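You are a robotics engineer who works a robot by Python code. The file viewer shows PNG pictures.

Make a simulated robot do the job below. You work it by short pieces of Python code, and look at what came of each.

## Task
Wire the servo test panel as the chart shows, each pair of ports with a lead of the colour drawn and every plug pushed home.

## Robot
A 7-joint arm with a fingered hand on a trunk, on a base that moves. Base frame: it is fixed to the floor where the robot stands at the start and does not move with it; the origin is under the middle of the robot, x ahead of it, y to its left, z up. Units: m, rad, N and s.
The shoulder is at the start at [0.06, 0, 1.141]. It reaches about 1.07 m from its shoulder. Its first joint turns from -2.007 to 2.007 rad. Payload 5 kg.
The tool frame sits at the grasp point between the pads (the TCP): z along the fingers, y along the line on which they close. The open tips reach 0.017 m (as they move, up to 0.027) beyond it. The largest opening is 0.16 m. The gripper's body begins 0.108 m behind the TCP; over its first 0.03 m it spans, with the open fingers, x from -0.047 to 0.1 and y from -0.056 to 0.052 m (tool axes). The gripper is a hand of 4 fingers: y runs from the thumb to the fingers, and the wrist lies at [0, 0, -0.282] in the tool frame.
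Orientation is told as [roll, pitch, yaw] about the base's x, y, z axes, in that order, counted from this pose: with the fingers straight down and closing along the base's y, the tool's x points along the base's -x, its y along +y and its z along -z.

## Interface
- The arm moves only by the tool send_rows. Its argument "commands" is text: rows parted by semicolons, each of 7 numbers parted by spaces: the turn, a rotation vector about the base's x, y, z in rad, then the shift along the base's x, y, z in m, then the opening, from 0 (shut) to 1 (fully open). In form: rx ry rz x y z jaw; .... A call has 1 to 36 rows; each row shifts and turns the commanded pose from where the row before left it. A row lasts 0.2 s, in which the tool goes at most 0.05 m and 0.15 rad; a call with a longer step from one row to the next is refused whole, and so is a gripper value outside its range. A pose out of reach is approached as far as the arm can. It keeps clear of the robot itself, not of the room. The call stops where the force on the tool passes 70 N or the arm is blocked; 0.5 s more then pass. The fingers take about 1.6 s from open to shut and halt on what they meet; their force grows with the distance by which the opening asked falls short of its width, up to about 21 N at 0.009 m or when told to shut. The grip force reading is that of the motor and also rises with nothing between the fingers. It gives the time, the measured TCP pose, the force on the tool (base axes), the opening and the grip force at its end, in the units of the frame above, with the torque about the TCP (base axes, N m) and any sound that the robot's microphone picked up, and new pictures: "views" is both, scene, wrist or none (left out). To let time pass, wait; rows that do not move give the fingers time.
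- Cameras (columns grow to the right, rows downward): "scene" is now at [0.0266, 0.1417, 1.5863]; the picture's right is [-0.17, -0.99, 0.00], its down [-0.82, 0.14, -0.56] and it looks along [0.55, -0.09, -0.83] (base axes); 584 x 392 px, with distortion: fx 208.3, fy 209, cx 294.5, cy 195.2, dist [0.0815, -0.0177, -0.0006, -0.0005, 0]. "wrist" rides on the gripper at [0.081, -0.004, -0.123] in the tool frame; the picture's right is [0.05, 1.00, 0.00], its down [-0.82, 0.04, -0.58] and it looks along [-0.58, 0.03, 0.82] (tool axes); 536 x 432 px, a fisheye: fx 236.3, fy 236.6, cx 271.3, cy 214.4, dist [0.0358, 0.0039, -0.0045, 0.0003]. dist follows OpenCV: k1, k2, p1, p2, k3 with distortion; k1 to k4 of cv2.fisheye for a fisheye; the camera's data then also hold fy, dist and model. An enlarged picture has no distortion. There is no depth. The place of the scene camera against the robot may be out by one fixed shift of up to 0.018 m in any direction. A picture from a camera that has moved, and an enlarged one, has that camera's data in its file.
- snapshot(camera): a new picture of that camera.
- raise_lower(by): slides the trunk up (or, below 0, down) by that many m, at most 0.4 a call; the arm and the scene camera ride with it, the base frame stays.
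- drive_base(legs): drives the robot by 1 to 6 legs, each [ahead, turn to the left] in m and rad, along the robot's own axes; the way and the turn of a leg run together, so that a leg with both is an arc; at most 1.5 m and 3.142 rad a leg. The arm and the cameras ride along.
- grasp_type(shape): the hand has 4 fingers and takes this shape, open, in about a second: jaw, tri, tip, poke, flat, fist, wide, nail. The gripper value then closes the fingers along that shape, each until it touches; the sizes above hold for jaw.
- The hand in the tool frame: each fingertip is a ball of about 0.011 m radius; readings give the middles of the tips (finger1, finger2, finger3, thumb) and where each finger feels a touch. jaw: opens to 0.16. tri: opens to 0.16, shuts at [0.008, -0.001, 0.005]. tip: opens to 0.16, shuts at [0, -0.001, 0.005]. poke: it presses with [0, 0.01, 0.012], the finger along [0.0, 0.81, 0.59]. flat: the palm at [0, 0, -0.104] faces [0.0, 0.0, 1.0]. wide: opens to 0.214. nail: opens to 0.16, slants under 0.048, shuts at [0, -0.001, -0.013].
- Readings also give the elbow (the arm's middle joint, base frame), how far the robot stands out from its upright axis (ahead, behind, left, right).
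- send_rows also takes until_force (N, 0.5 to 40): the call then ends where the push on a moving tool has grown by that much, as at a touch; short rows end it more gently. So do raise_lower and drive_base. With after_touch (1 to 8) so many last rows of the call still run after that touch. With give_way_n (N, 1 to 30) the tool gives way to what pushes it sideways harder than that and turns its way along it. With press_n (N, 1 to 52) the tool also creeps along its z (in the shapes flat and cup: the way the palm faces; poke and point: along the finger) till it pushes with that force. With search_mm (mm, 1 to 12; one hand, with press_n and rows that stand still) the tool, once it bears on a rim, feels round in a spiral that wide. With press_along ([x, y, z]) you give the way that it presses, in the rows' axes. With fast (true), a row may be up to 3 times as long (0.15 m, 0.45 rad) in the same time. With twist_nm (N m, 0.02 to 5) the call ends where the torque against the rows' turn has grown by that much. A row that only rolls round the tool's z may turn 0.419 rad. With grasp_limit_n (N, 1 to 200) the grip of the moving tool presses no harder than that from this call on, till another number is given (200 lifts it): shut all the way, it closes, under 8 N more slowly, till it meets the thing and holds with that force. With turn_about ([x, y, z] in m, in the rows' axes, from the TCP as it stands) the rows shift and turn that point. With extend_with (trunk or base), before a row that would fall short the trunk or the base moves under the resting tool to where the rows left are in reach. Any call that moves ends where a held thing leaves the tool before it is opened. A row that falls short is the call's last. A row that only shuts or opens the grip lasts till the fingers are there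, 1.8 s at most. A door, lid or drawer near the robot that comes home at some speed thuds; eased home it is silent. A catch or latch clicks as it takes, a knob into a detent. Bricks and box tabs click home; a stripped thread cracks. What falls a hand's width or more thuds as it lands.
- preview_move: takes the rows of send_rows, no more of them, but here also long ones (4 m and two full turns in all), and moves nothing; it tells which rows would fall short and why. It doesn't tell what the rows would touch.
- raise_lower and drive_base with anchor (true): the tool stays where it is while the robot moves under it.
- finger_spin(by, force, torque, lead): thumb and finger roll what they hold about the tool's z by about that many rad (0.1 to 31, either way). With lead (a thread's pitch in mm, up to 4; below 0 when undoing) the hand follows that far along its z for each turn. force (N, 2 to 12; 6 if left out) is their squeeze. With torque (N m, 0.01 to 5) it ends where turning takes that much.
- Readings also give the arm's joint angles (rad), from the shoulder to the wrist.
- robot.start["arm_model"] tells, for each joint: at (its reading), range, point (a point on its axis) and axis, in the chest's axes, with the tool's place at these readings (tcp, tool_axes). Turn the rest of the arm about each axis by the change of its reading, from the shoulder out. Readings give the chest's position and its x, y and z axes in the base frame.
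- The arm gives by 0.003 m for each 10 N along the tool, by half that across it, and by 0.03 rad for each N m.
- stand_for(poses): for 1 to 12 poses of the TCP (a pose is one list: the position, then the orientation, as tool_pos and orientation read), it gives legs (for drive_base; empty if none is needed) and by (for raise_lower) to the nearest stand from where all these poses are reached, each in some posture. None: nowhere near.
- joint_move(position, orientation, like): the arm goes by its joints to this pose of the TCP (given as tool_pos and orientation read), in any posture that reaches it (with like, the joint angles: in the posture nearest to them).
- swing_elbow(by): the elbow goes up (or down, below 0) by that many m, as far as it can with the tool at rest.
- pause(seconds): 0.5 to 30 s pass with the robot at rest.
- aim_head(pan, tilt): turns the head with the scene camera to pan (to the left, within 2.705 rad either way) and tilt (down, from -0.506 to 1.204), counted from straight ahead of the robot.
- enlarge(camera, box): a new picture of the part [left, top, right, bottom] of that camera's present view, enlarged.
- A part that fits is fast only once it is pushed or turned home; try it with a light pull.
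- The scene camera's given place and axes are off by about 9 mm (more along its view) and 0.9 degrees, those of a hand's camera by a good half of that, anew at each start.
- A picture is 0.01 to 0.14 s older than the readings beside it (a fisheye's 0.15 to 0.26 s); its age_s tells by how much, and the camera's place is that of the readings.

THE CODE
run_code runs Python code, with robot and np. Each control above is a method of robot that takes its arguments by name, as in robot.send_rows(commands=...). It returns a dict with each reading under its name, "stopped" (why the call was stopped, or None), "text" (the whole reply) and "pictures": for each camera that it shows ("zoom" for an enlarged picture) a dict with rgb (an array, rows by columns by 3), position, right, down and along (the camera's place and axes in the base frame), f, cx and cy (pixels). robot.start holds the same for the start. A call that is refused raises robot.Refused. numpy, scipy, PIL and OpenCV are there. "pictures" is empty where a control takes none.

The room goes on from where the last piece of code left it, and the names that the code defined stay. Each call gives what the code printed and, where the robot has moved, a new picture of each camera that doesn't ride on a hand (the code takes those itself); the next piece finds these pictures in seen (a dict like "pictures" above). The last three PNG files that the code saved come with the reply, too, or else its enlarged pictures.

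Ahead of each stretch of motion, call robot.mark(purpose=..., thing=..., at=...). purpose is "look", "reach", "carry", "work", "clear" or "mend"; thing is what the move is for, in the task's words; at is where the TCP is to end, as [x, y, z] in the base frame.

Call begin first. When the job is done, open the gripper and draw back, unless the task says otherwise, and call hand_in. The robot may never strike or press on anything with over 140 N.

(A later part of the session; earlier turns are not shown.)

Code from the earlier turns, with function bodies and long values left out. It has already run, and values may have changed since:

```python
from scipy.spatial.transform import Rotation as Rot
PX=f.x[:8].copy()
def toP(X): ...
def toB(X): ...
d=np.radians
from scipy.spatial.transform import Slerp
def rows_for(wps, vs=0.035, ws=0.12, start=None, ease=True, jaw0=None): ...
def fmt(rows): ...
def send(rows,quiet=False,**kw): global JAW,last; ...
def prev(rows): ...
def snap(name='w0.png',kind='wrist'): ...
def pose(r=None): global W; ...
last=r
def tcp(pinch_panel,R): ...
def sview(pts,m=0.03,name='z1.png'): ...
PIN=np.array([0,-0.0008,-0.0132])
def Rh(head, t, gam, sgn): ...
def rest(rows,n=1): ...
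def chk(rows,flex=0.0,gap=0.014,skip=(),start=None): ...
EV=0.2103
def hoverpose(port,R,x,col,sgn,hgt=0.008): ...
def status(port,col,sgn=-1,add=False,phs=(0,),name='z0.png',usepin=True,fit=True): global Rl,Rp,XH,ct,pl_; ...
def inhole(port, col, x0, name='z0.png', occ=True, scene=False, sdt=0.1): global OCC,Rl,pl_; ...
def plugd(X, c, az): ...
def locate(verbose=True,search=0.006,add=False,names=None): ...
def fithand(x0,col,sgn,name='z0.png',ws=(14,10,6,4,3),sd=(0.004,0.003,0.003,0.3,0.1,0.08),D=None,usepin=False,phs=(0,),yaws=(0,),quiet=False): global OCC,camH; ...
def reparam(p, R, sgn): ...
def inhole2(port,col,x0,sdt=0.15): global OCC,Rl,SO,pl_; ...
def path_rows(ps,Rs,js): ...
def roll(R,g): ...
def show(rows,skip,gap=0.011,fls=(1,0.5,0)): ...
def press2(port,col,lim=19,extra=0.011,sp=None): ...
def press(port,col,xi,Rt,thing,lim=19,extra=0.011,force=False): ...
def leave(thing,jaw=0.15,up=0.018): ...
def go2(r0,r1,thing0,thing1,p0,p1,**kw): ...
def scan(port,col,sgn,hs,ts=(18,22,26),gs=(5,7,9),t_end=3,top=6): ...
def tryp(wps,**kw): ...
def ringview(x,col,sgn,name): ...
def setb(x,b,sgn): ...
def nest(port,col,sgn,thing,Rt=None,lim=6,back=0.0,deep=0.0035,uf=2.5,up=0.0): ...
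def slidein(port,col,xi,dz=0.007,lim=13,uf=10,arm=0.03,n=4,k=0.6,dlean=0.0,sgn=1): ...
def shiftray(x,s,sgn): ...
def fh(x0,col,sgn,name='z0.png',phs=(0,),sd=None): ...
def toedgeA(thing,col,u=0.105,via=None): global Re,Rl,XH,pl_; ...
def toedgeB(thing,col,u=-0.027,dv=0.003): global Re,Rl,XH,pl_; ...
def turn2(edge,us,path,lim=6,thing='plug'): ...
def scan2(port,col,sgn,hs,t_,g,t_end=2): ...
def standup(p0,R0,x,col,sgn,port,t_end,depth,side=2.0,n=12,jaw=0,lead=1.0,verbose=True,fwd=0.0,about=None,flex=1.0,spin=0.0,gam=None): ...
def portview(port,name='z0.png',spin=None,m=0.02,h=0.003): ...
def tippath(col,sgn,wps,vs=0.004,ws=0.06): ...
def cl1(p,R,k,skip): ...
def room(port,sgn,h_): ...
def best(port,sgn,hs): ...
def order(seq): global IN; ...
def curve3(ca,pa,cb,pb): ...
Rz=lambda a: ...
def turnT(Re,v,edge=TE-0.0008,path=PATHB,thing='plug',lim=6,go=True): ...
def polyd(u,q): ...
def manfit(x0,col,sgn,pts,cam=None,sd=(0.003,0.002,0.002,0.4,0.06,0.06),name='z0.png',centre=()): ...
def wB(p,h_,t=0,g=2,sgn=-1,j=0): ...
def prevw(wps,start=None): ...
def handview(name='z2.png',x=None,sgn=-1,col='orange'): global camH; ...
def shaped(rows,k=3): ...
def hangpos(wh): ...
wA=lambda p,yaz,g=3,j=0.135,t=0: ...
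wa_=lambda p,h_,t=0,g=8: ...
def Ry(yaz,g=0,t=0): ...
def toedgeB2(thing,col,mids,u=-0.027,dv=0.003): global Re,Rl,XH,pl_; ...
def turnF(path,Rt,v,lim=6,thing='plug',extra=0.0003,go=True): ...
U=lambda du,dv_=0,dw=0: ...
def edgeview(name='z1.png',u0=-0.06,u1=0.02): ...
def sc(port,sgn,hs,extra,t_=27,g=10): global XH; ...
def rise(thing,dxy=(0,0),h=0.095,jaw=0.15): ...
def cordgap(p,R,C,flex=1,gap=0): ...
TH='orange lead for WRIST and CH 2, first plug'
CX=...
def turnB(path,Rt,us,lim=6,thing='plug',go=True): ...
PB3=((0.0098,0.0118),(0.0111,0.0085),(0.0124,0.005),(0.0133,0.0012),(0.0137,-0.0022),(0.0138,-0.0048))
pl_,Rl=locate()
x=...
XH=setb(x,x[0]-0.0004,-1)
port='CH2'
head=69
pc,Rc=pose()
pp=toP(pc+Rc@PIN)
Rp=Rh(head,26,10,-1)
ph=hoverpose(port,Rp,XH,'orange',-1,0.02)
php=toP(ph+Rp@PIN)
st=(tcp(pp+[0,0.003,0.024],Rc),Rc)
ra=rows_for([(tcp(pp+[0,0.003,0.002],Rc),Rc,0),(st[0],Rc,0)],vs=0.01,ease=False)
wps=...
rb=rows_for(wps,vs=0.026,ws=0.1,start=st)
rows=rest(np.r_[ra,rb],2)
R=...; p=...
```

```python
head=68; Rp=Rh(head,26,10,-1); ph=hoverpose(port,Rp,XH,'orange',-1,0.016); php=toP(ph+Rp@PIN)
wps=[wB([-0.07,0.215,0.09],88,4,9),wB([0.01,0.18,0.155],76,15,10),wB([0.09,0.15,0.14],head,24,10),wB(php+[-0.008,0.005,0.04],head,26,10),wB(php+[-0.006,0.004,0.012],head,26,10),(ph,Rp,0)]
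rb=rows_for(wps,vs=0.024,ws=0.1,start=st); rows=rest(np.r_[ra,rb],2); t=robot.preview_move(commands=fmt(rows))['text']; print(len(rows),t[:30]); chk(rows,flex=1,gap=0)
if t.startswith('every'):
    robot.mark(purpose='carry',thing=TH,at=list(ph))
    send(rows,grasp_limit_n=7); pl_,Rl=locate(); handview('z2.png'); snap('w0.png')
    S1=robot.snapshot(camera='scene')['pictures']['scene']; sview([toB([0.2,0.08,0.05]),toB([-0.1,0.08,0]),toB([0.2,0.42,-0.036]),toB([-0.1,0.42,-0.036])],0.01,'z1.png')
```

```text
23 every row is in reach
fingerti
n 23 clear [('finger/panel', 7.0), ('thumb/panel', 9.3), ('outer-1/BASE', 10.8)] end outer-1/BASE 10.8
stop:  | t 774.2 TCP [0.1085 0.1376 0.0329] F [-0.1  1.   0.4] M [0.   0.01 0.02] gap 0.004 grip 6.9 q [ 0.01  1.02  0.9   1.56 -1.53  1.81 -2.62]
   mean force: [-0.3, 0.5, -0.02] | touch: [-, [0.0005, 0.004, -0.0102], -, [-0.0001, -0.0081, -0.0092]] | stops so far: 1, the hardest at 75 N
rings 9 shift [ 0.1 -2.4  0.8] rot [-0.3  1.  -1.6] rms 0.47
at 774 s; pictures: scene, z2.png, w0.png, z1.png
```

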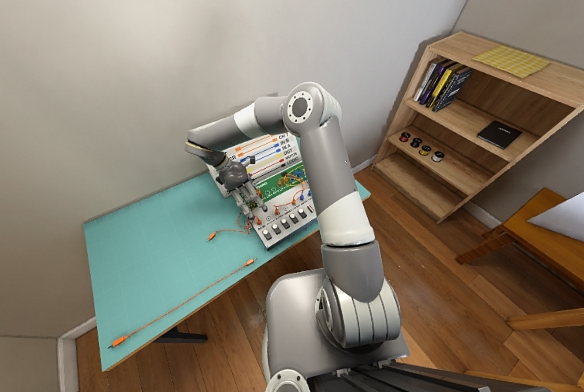

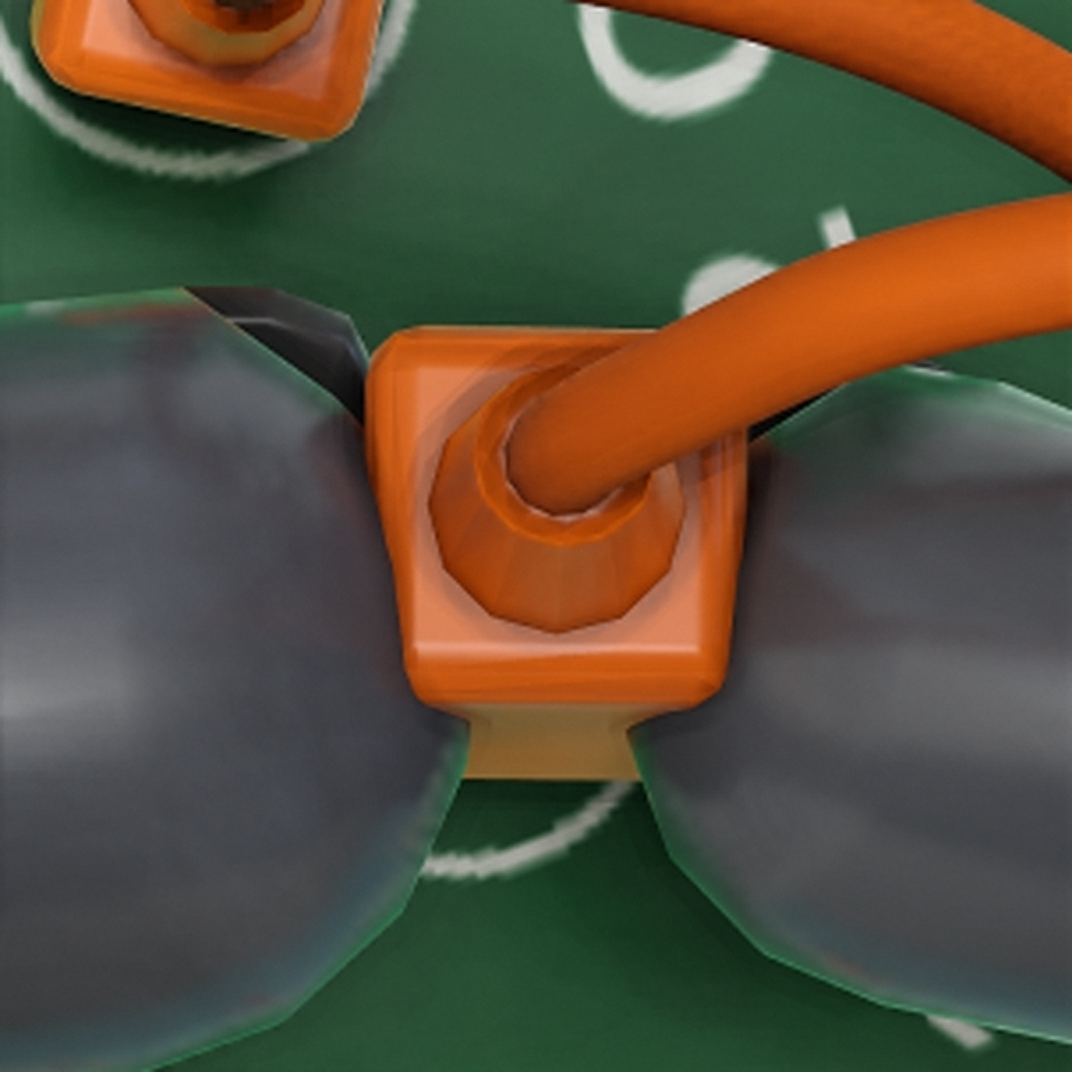

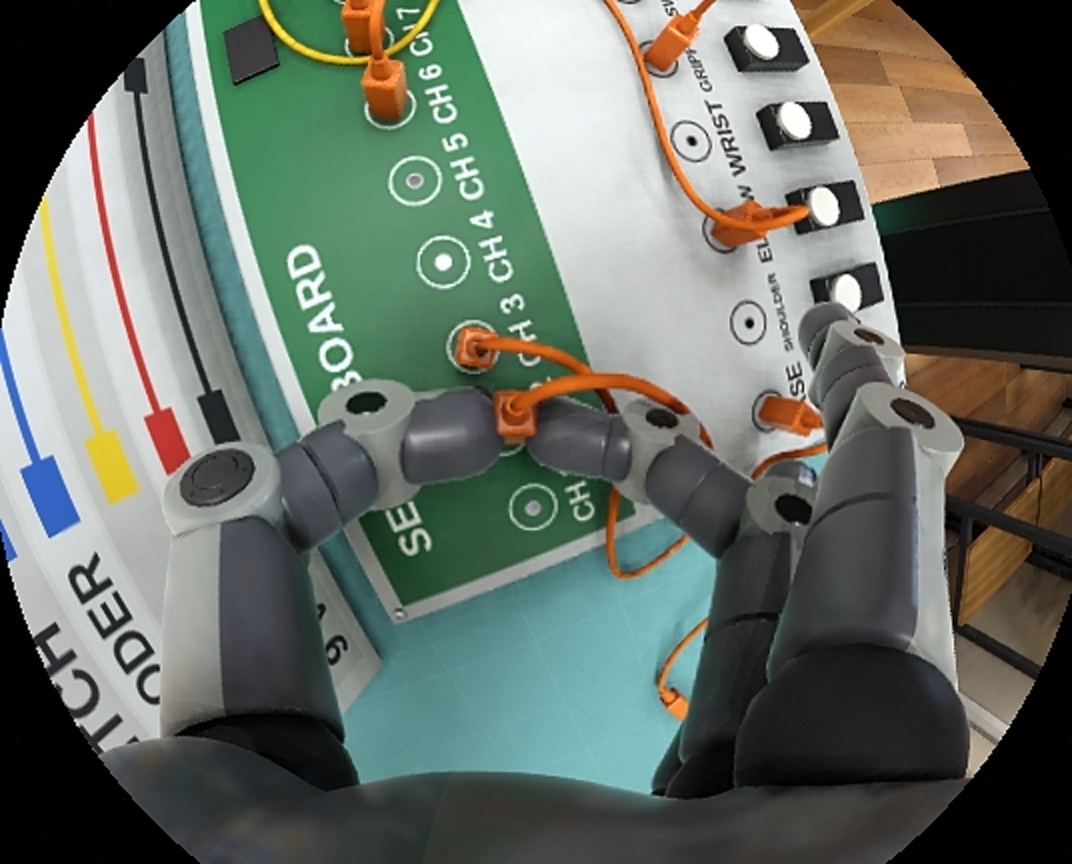

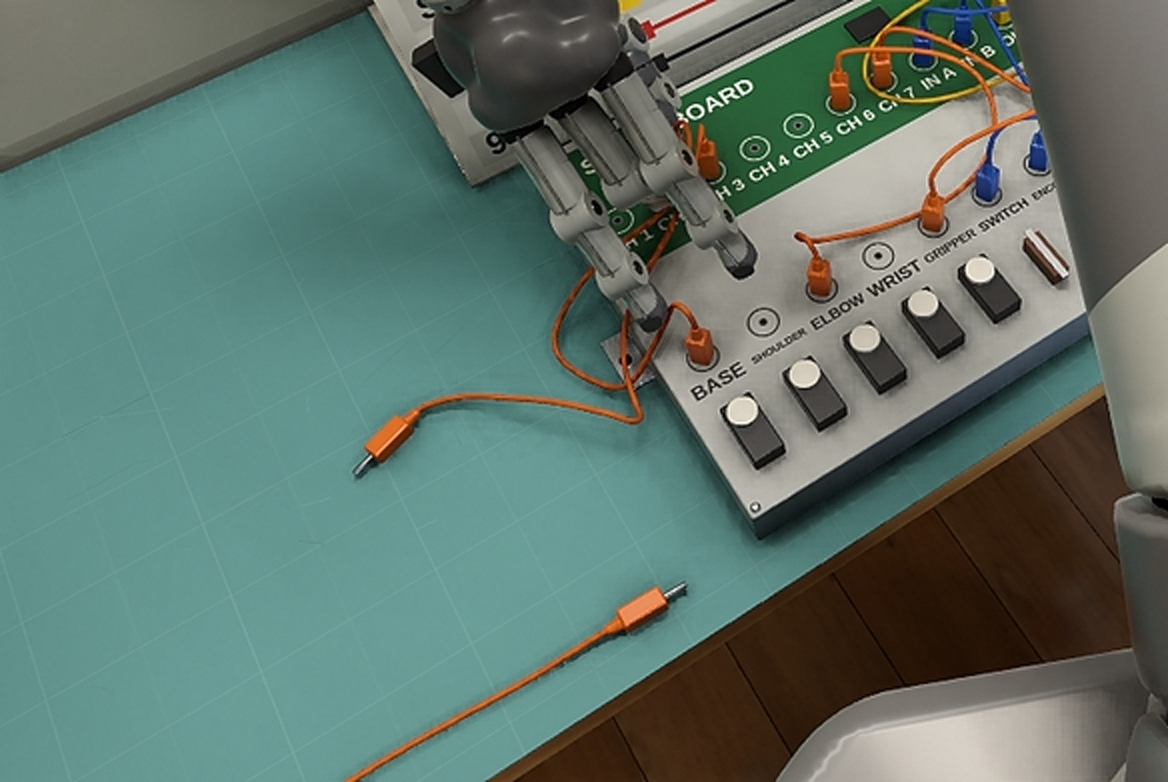

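```python
handview('z2.png')
x=manfit(XH,'orange',-1,[(0,367,400),(0,367,430),(0,748,450),(0,747,500),(0,430,326),(0,520,327),(0,620,329),(0,480,778),(0,550,778),(0,620,779)],centre=[(-0.021,563,457),(-0.013,556,504)],name='z1.png')
XH=setb(x,x[0]-0.0004,-1); status(port,'orange',-1,fit=False)
nest(port,'orange',-1,TH,lim=5,uf=2.8); handview('z2.png')
```

```text
in hand: behind 6.9 side -0.5 off 3.5 mm; pivot 46.4 yaw -2.0 roll -2.4 deg [ 0.1 -0.1  0.6  0.2 -0.4 -0.2 -0.4  0.  -0.2 -0.  -0.2  0.3  0.9  0.5
  0.5  0.2  0.5 -0.1  0.1  0. ]
set [ 6.5 -0.5  3.4]
rings 9 shift [ 0.1 -2.4  0.8] rot [-0.5  0.9 -1.6] rms 0.45
tip centre - hole (mm) [-2.24 -1.76 15.17] axis [-0.008  0.328 -0.945] off vertical 19.2 [('nail/CH3', 8.8), ('outer-1/BASE', 9.3), ('thumb/CH3', 10.9)]
stop: stopped in row 9: the force on the tool changed by as much as was aske | t 776.5 TCP [0.1107 0.1385 0.0168] F [-0.1 -0.5  0.5] M [-0.    0.02 -0.03] gap 0.0043 grip 5.0 q [ 0.    1.05  0.89  1.55 -1.53  1.79 -2.6 ]
   touch: [-, [-0.0002, 0.0044, -0.0124], -, [-0.0002, -0.007, -0.0108]] | stops so far: 1, the hardest at 75 N
rings 8 shift [ 0.  -3.1 -0.3] rot [-1.1  1.5 -1.1] rms 0.54
tip centre - hole (mm) [-0.01 -1.4  -1.2 ] axis [-0.005  0.33  -0.944] off vertical 19.3 [('thumb/CH3', 6.2), ('nail/CH3', 6.3), ('outer-1/panel', 7.3)]
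at 778 s; pictures: scene, z1.png, z0.png, z2.png
```

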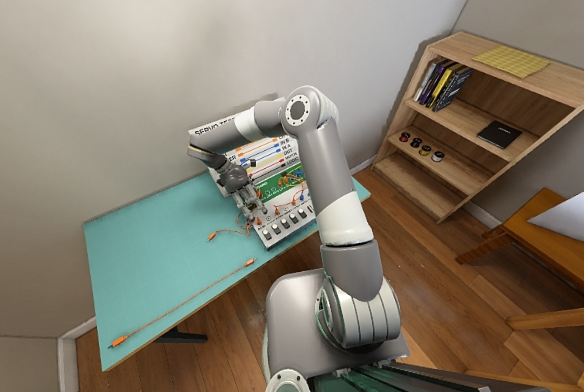

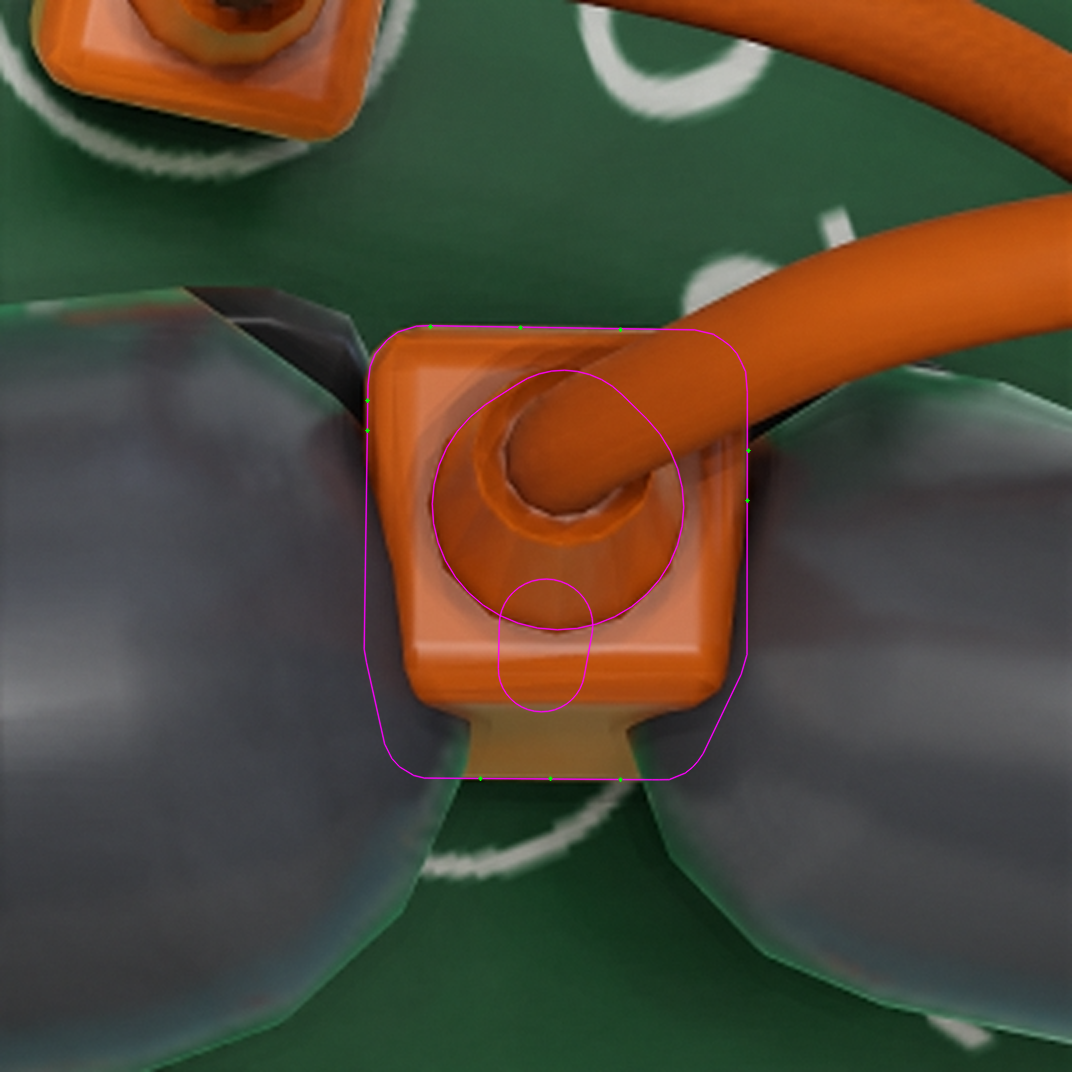

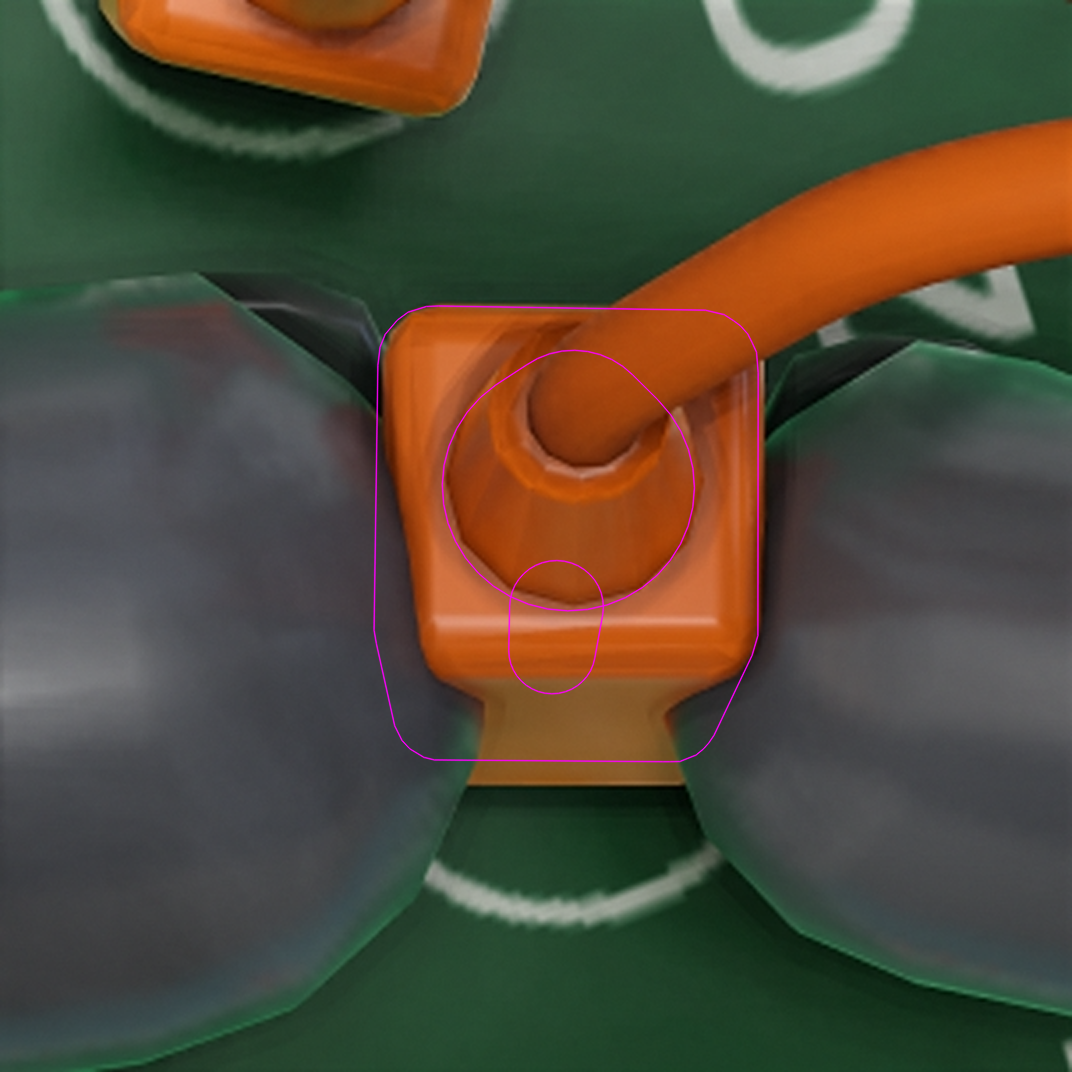

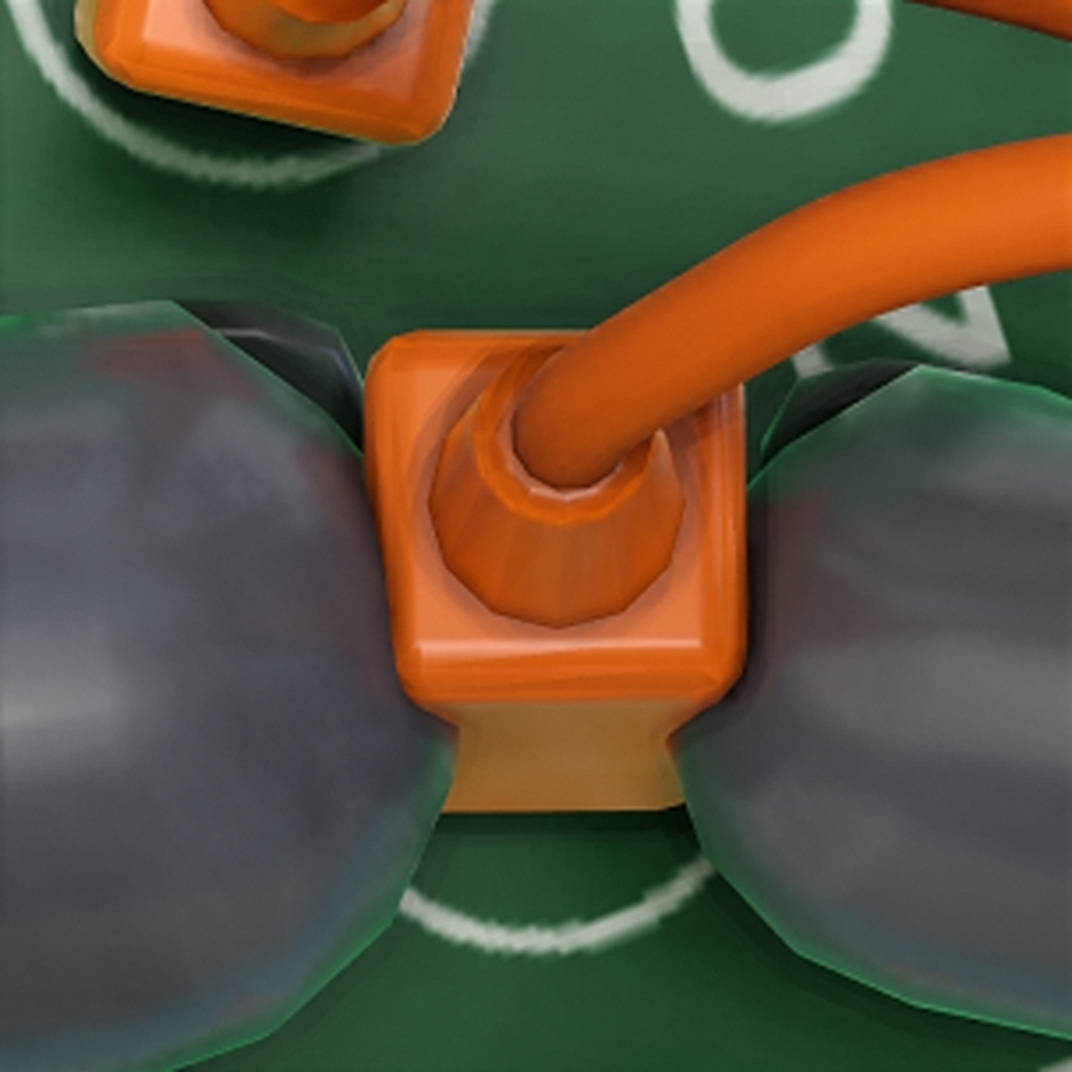

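```python
x=manfit(XH,'orange',-1,[(0,365,400),(0,366,440),(0,746,430),(0,746,550),(0,745,660),(0,430,331),(0,520,332),(0,580,333),(0,470,811),(0,560,810),(0,640,810)],centre=[(-0.021,564,436),(-0.013,556.5,500)],name='z1.png')
XH=setb(x,x[0]-0.0004,-1); status(port,'orange',-1,fit=False); snap('w0.png')
print(robot.preview_move(commands='0 0 0 0 0 0 0')['text'])
rows,x1=standup(pl_,Rl,XH,'orange',-1,port,2,0.002,gam=5.5,spin=3)
```

```text
in hand: behind 7.6 side 0.0 off 4.0 mm; pivot 43.2 yaw -1.9 roll -3.6 deg [ 0.8  0.4  1.5  0.1  0.2 -0.3 -0.9 -1.5 -0.5 -0.4  0.1 -0.2  1.2  0.7
  0.7  0.4  0.3  0.3 -0.1  0.  -0.4]
set [7.2 0.  3.9]
rings 9 shift [-0.1 -3.1 -0.4] rot [-0.9  2.  -1.2] rms 0.53
tip centre - hole (mm) [ 0.09  0.22 -1.41] axis [ 0.016  0.378 -0.926] off vertical 22.2 [('thumb/CH3', 6.3), ('nail/CH3', 6.3), ('outer-1/panel', 7.5)]
every row is in reach
fingertips at the last pose, as now bent (base frame): [[0.593, -0.025, 0.903], [0.681, -0.003, 0.887], [0.594, 0.029, 0.877], [0.71, -0.005, 0.884]]
pivot by 45 side 1.6 [('thumb/CH3', 6.3), ('outer-1/panel', 8.4), ('outer-1/panel', 9.3), ('outer-1/panel', 10.0), ('outer-1/panel', 10.6)] roll 5.5 | 5.5 lower: [('outer-1/panel', 5.1), ('outer+1/panel', 7.1), ('outer+1/BASE', 11.0)] open [('outer+1/BASE', 6.7)] [('outer+1/BASE', 9.7)]
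at 779 s; pictures: scene, z1.png, w0.png
```

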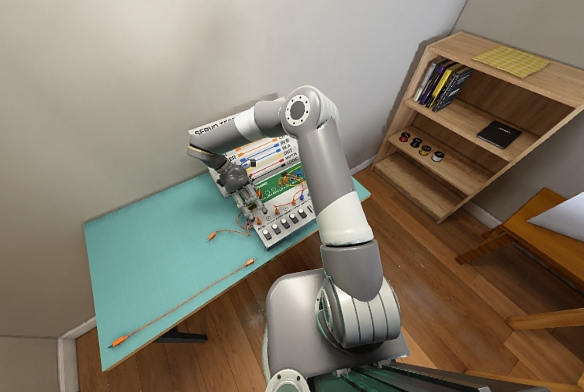

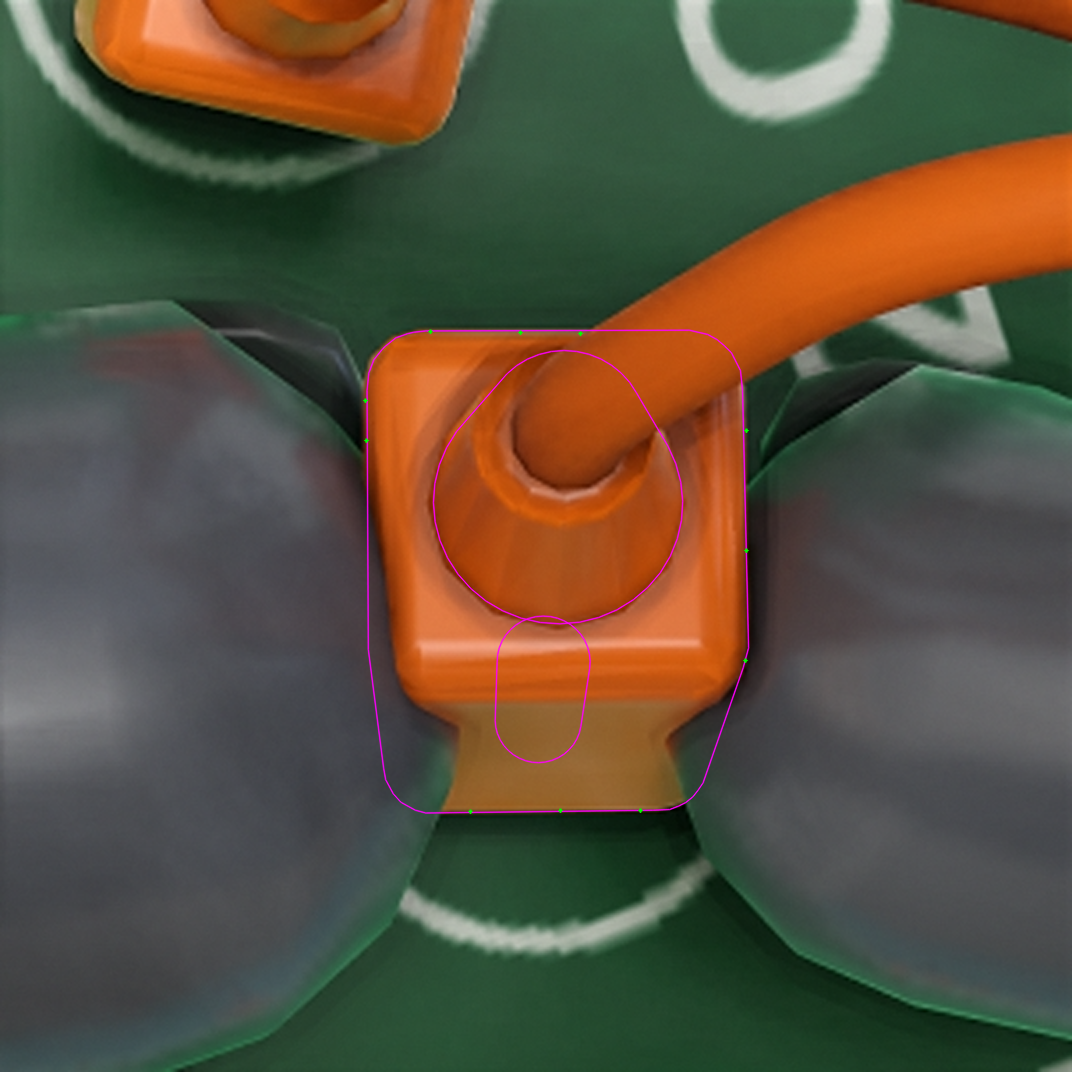

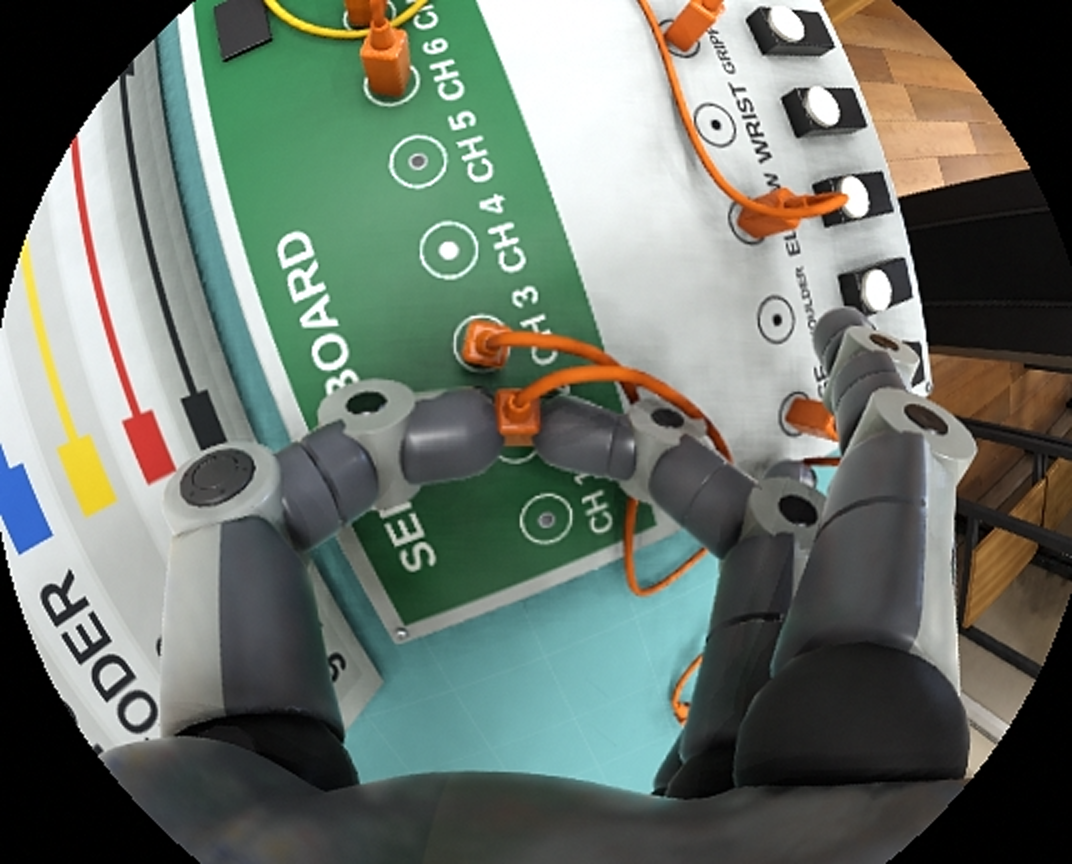

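```python
XH=setb(XH,0.0066,-1); status(port,'orange',-1,fit=False)
rows,x1=standup(pl_,Rl,XH,'orange',-1,port,2,0.002,gam=5.5,spin=3); t=robot.preview_move(commands=fmt(rows))['text']; print(t[:30])
if t.startswith('every'):
    robot.mark(purpose='work',thing=TH,at=list(standup.end[0]))
    send(rest(rows,1),grasp_limit_n=5,until_force=7); head=71
    xi=inhole(port,'orange',[0.0113,PX[3]+d(head),0,0],sdt=0.15); snap('w0.png')
```

```text
set [6.6 0.  3.8]
rings 8 shift [-0.1 -3.1 -0.4] rot [-1.   2.1 -1.1] rms 0.54
tip centre - hole (mm) [ 0.13  0.11 -0.8 ] axis [ 0.016  0.378 -0.926] off vertical 22.2 [('thumb/CH3', 6.3), ('nail/CH3', 6.3), ('outer-1/panel', 7.5)]
pivot by 45 side 1.6 [('thumb/CH3', 6.3), ('outer-1/panel', 8.3), ('outer-1/panel', 9.0), ('outer-1/panel', 9.6), ('outer-1/panel', 10.0)] roll 5.5 | 5.5 lower: [('outer-1/panel', 4.5), ('outer+1/panel', 6.5), ('nail/panel', 10.5)] open [('outer+1/BASE', 6.7)] [('outer+1/BASE', 9.6)]
every row is in reach
fingerti
stop:  | t 781.6 TCP [0.1143 0.1555 0.0161] F [ 1.  -1.7  0.1] M [0.   0.   0.02] gap 0.0047 grip 4.9 q [ 0.35  1.07  1.15  1.78 -1.44  1.39 -2.46]
   touch: [-, [0.0004, 0.005, -0.0112], -, [-0.0001, -0.007, -0.0122]] | stops so far: 1, the hardest at 75 N
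CH2 gap 12.37 mm spin 73 tilt u 0.6 v -1.7 deg n 130 score 111 pinch [ 2.   3.4 29.3]
at 782 s; pictures: scene, z0.png, w0.png
```

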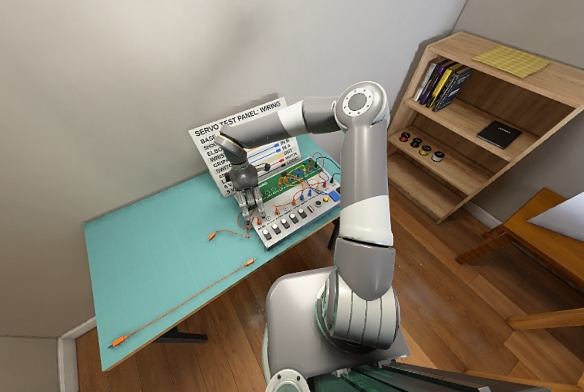

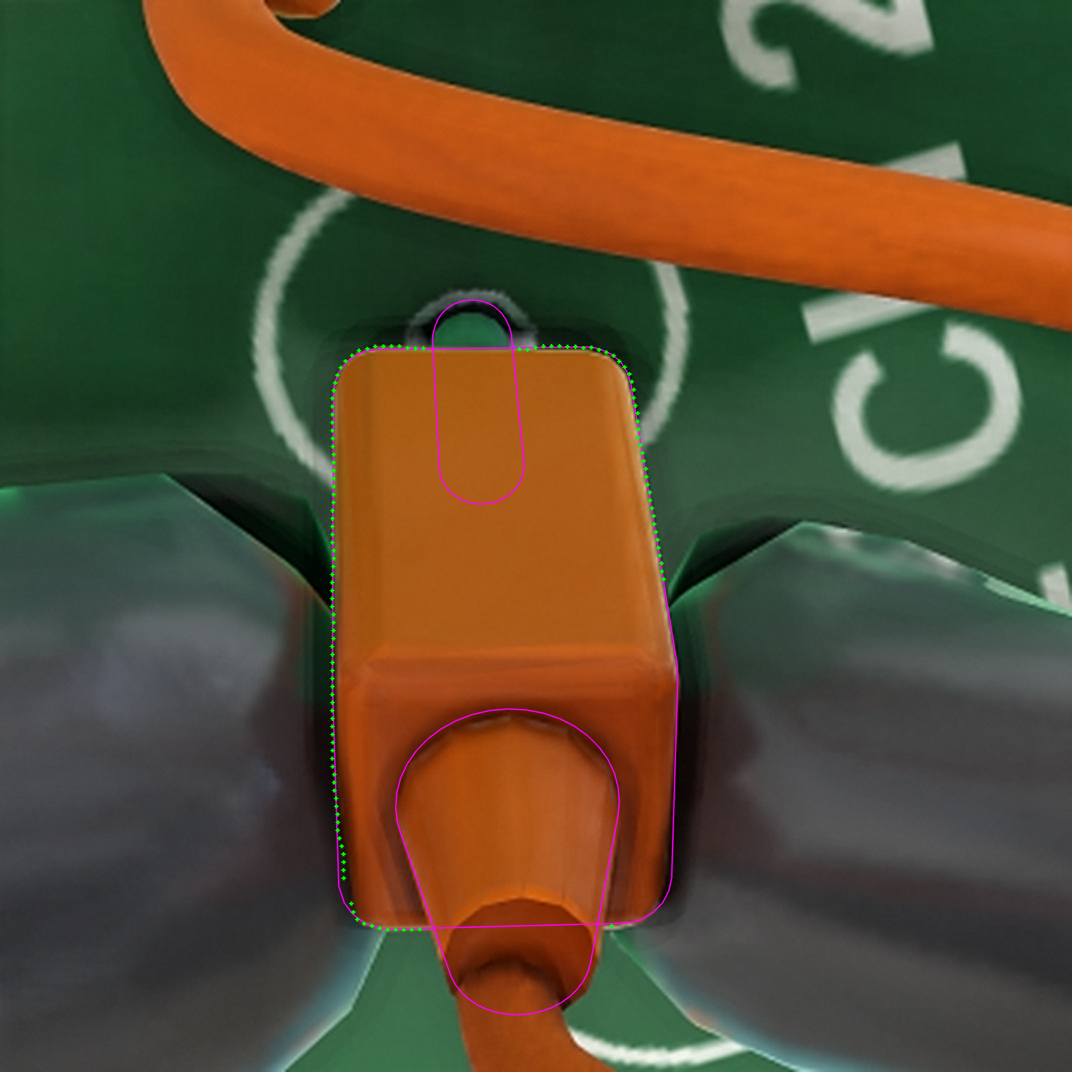

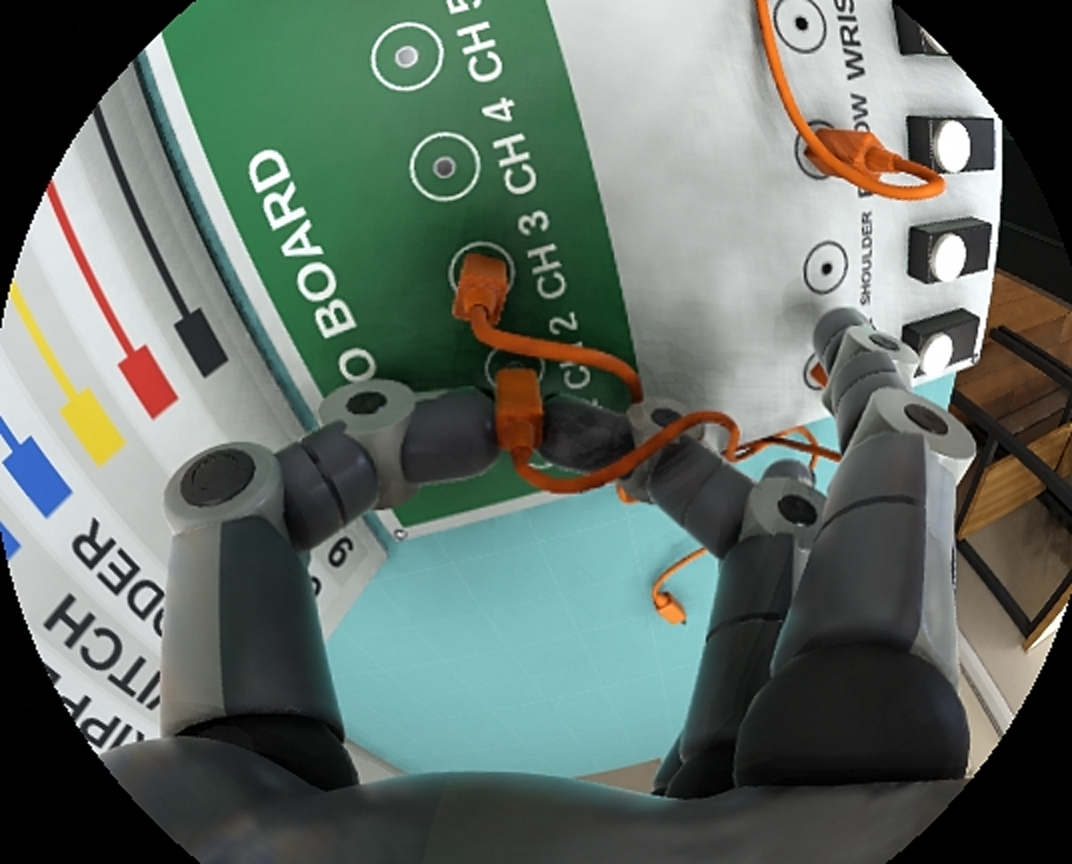

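```python
rows=slidein(port,'orange',xi,dz=0.0058,sgn=-1,k=0.5,dlean=1)
robot.mark(purpose='work',thing=TH,at=list(pose()[0]+rows[:,3:6].sum(0)))
send(rows,grasp_limit_n=13,until_force=10)
xi=inhole(port,'orange',[0.007,xi[1],0,0],sdt=0.05)
S1=robot.snapshot(camera='scene')['pictures']['scene']; sview([toB([0.13,0.1,0.05]),toB([-0.05,0.1,0]),toB([0.13,0.3,-0.036]),toB([-0.05,0.3,-0.036])],0.01,'z1.png')
```

```text
n 5 clear [('outer-1/panel', 3.8), ('outer-1/panel', 5.2), ('outer-1/panel', 6.7)] end outer-1/panel 3.8
lean 2.3 -> 1.3
stop:  | t 783.0 TCP [0.1136 0.1554 0.0106] F [ 2.9 -1.1  2.8] M [-0.05 -0.03  0.03] gap 0.0046 grip 13.5 q [ 0.36  1.08  1.15  1.79 -1.44  1.36 -2.45]
   touch: [-, [-0.0001, 0.005, -0.0121], -, [0.0003, -0.0068, -0.0088]] | stops so far: 1, the hardest at 75 N
CH2 gap 8.50 mm spin 72 tilt u 1.9 v 0.5 deg n 131 score 112 pinch [ 2.4  4.5 24.8]
at 783 s; pictures: scene, z0.png, z1.png
```

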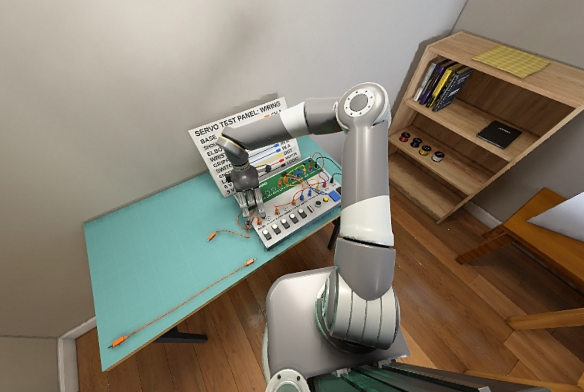

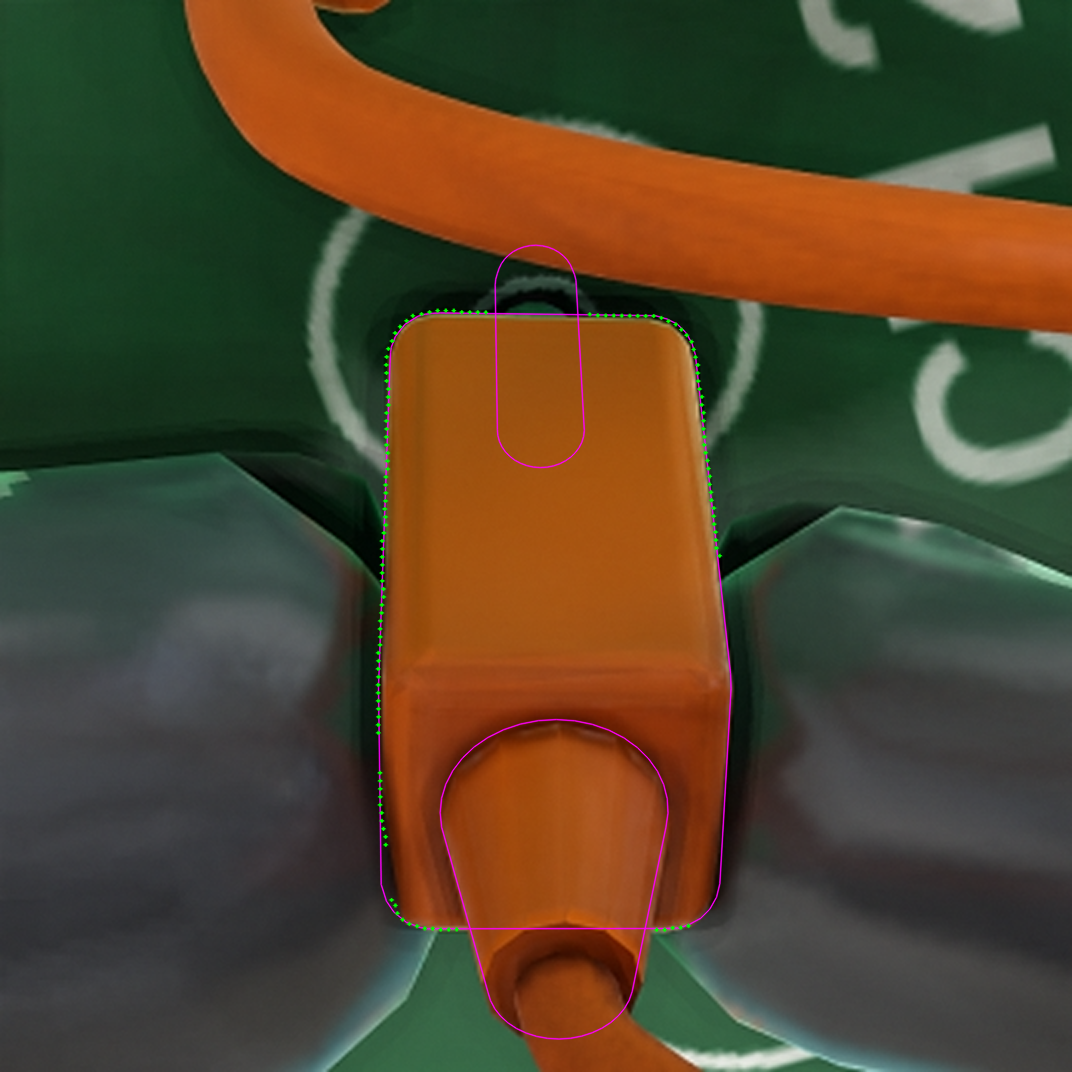

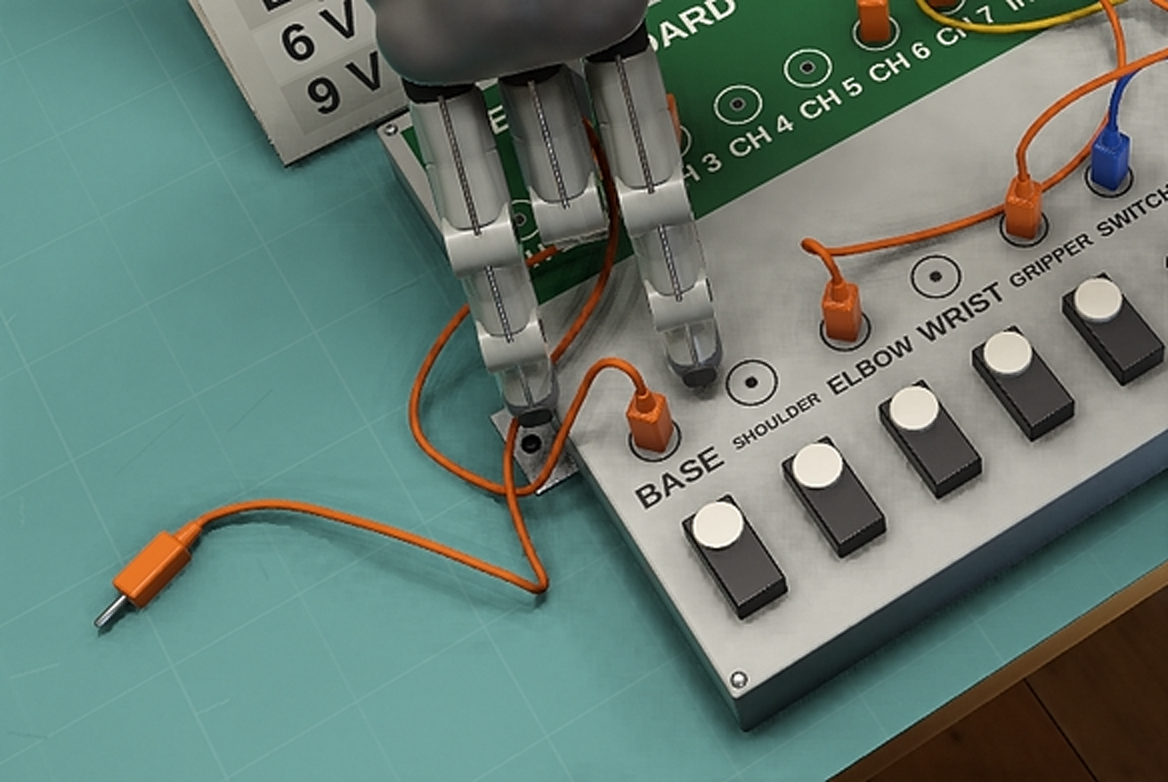

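```python
rows=slidein(port,'orange',xi,dz=0.0022,sgn=-1,k=0.6,dlean=0,n=2)
robot.mark(purpose='work',thing=TH,at=list(pose()[0]+rows[:,3:6].sum(0)))
send(rows,grasp_limit_n=13,until_force=8)
xi=inhole(port,'orange',[0.0068,xi[1],0,0],sdt=0.05)
if xi[0]<0.0079 and np.hypot(*xi[2:])<d(4):
    press(port,'orange',xi,Rh(head,0,3,-1),TH); snap('w0.png')
    S1=robot.snapshot(camera='scene')['pictures']['scene']; sview([toB([0.13,0.1,0.05]),toB([-0.05,0.1,0]),toB([0.13,0.3,-0.036]),toB([-0.05,0.3,-0.036])],0.01,'z1.png')
```

```text
n 3 clear [('outer-1/panel', 2.3), ('outer-1/panel', 3.4), ('outer-1/panel', 4.5)] end outer-1/panel 2.3
lean 1.2 -> 1.2
stop:  | t 783.9 TCP [0.1142 0.1564 0.0097] F [ 2.9 -0.6  5. ] M [-0.05 -0.07  0.01] gap 0.0049 grip 12.9 q [ 0.36  1.08  1.15  1.8  -1.44  1.36 -2.44]
   touch: [-, [-0.0003, 0.0047, -0.0124], -, [0.001, -0.0064, -0.0082]] | stops so far: 1, the hardest at 75 N
CH2 gap 6.40 mm spin 73 tilt u 1.9 v 0.8 deg n 125 score 97 pinch [ 2.4  4.5 22.4]
n 5 clear [('outer+1/BASE', 6.6), ('outer+1/BASE', 9.9), ('outer+1/BASE', 12.6)] end outer+1/BASE 15.7
stop:  | t 785.4 TCP [0.112  0.1525 0.0269] F [-0.6 -0.2  1.2] M [-0.03 -0.01 -0.04] gap 0.0215 grip 0.1 q [ 0.41  1.05  1.18  1.84 -1.43  1.33 -2.42]
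   mean force: [0.3, -0.12, 0.0] | stops so far: 1, the hardest at 75 N
CH2 gap 5.95 mm spin 72 tilt u -1.7 v 0.2 deg n 123 score 113 pinch [-1.7  0.5 38.2]
stop: stopped in row 9: the force on the tool changed by as much as was aske | t 788.6 TCP [0.1132 0.1522 0.0207] F [-1.7  1.2  5.1] M [-0.02  0.03  0.01] gap 0.0029 grip 21.3 q [ 0.4   1.05  1.17  1.84 -1.43  1.31 -2.42]
   touch: [-, [0.0013, 0.0042, -0.0026], -, [0.0006, -0.0072, -0.0033]] | heard: snap | stops so far: 1, the hardest at 75 N
CH2 gap -0.77 mm spin 76 tilt u 1.2 v 0.1 deg n 94 score 78 pinch [ 1.   0.5 33. ]
['6V', 'MOTOR', '9V', 'LOGIC', 'OUT', 'LAMP', 'INB', 'SWITCH', 'INA', 'ENCODER', 'CH7', 'GRIPPER', 'CH6', 'ELBOW', 'CH3', 'BASE', 'CH2']
at 789 s; pictures: scene, z0.png, w0.png, z1.png
```

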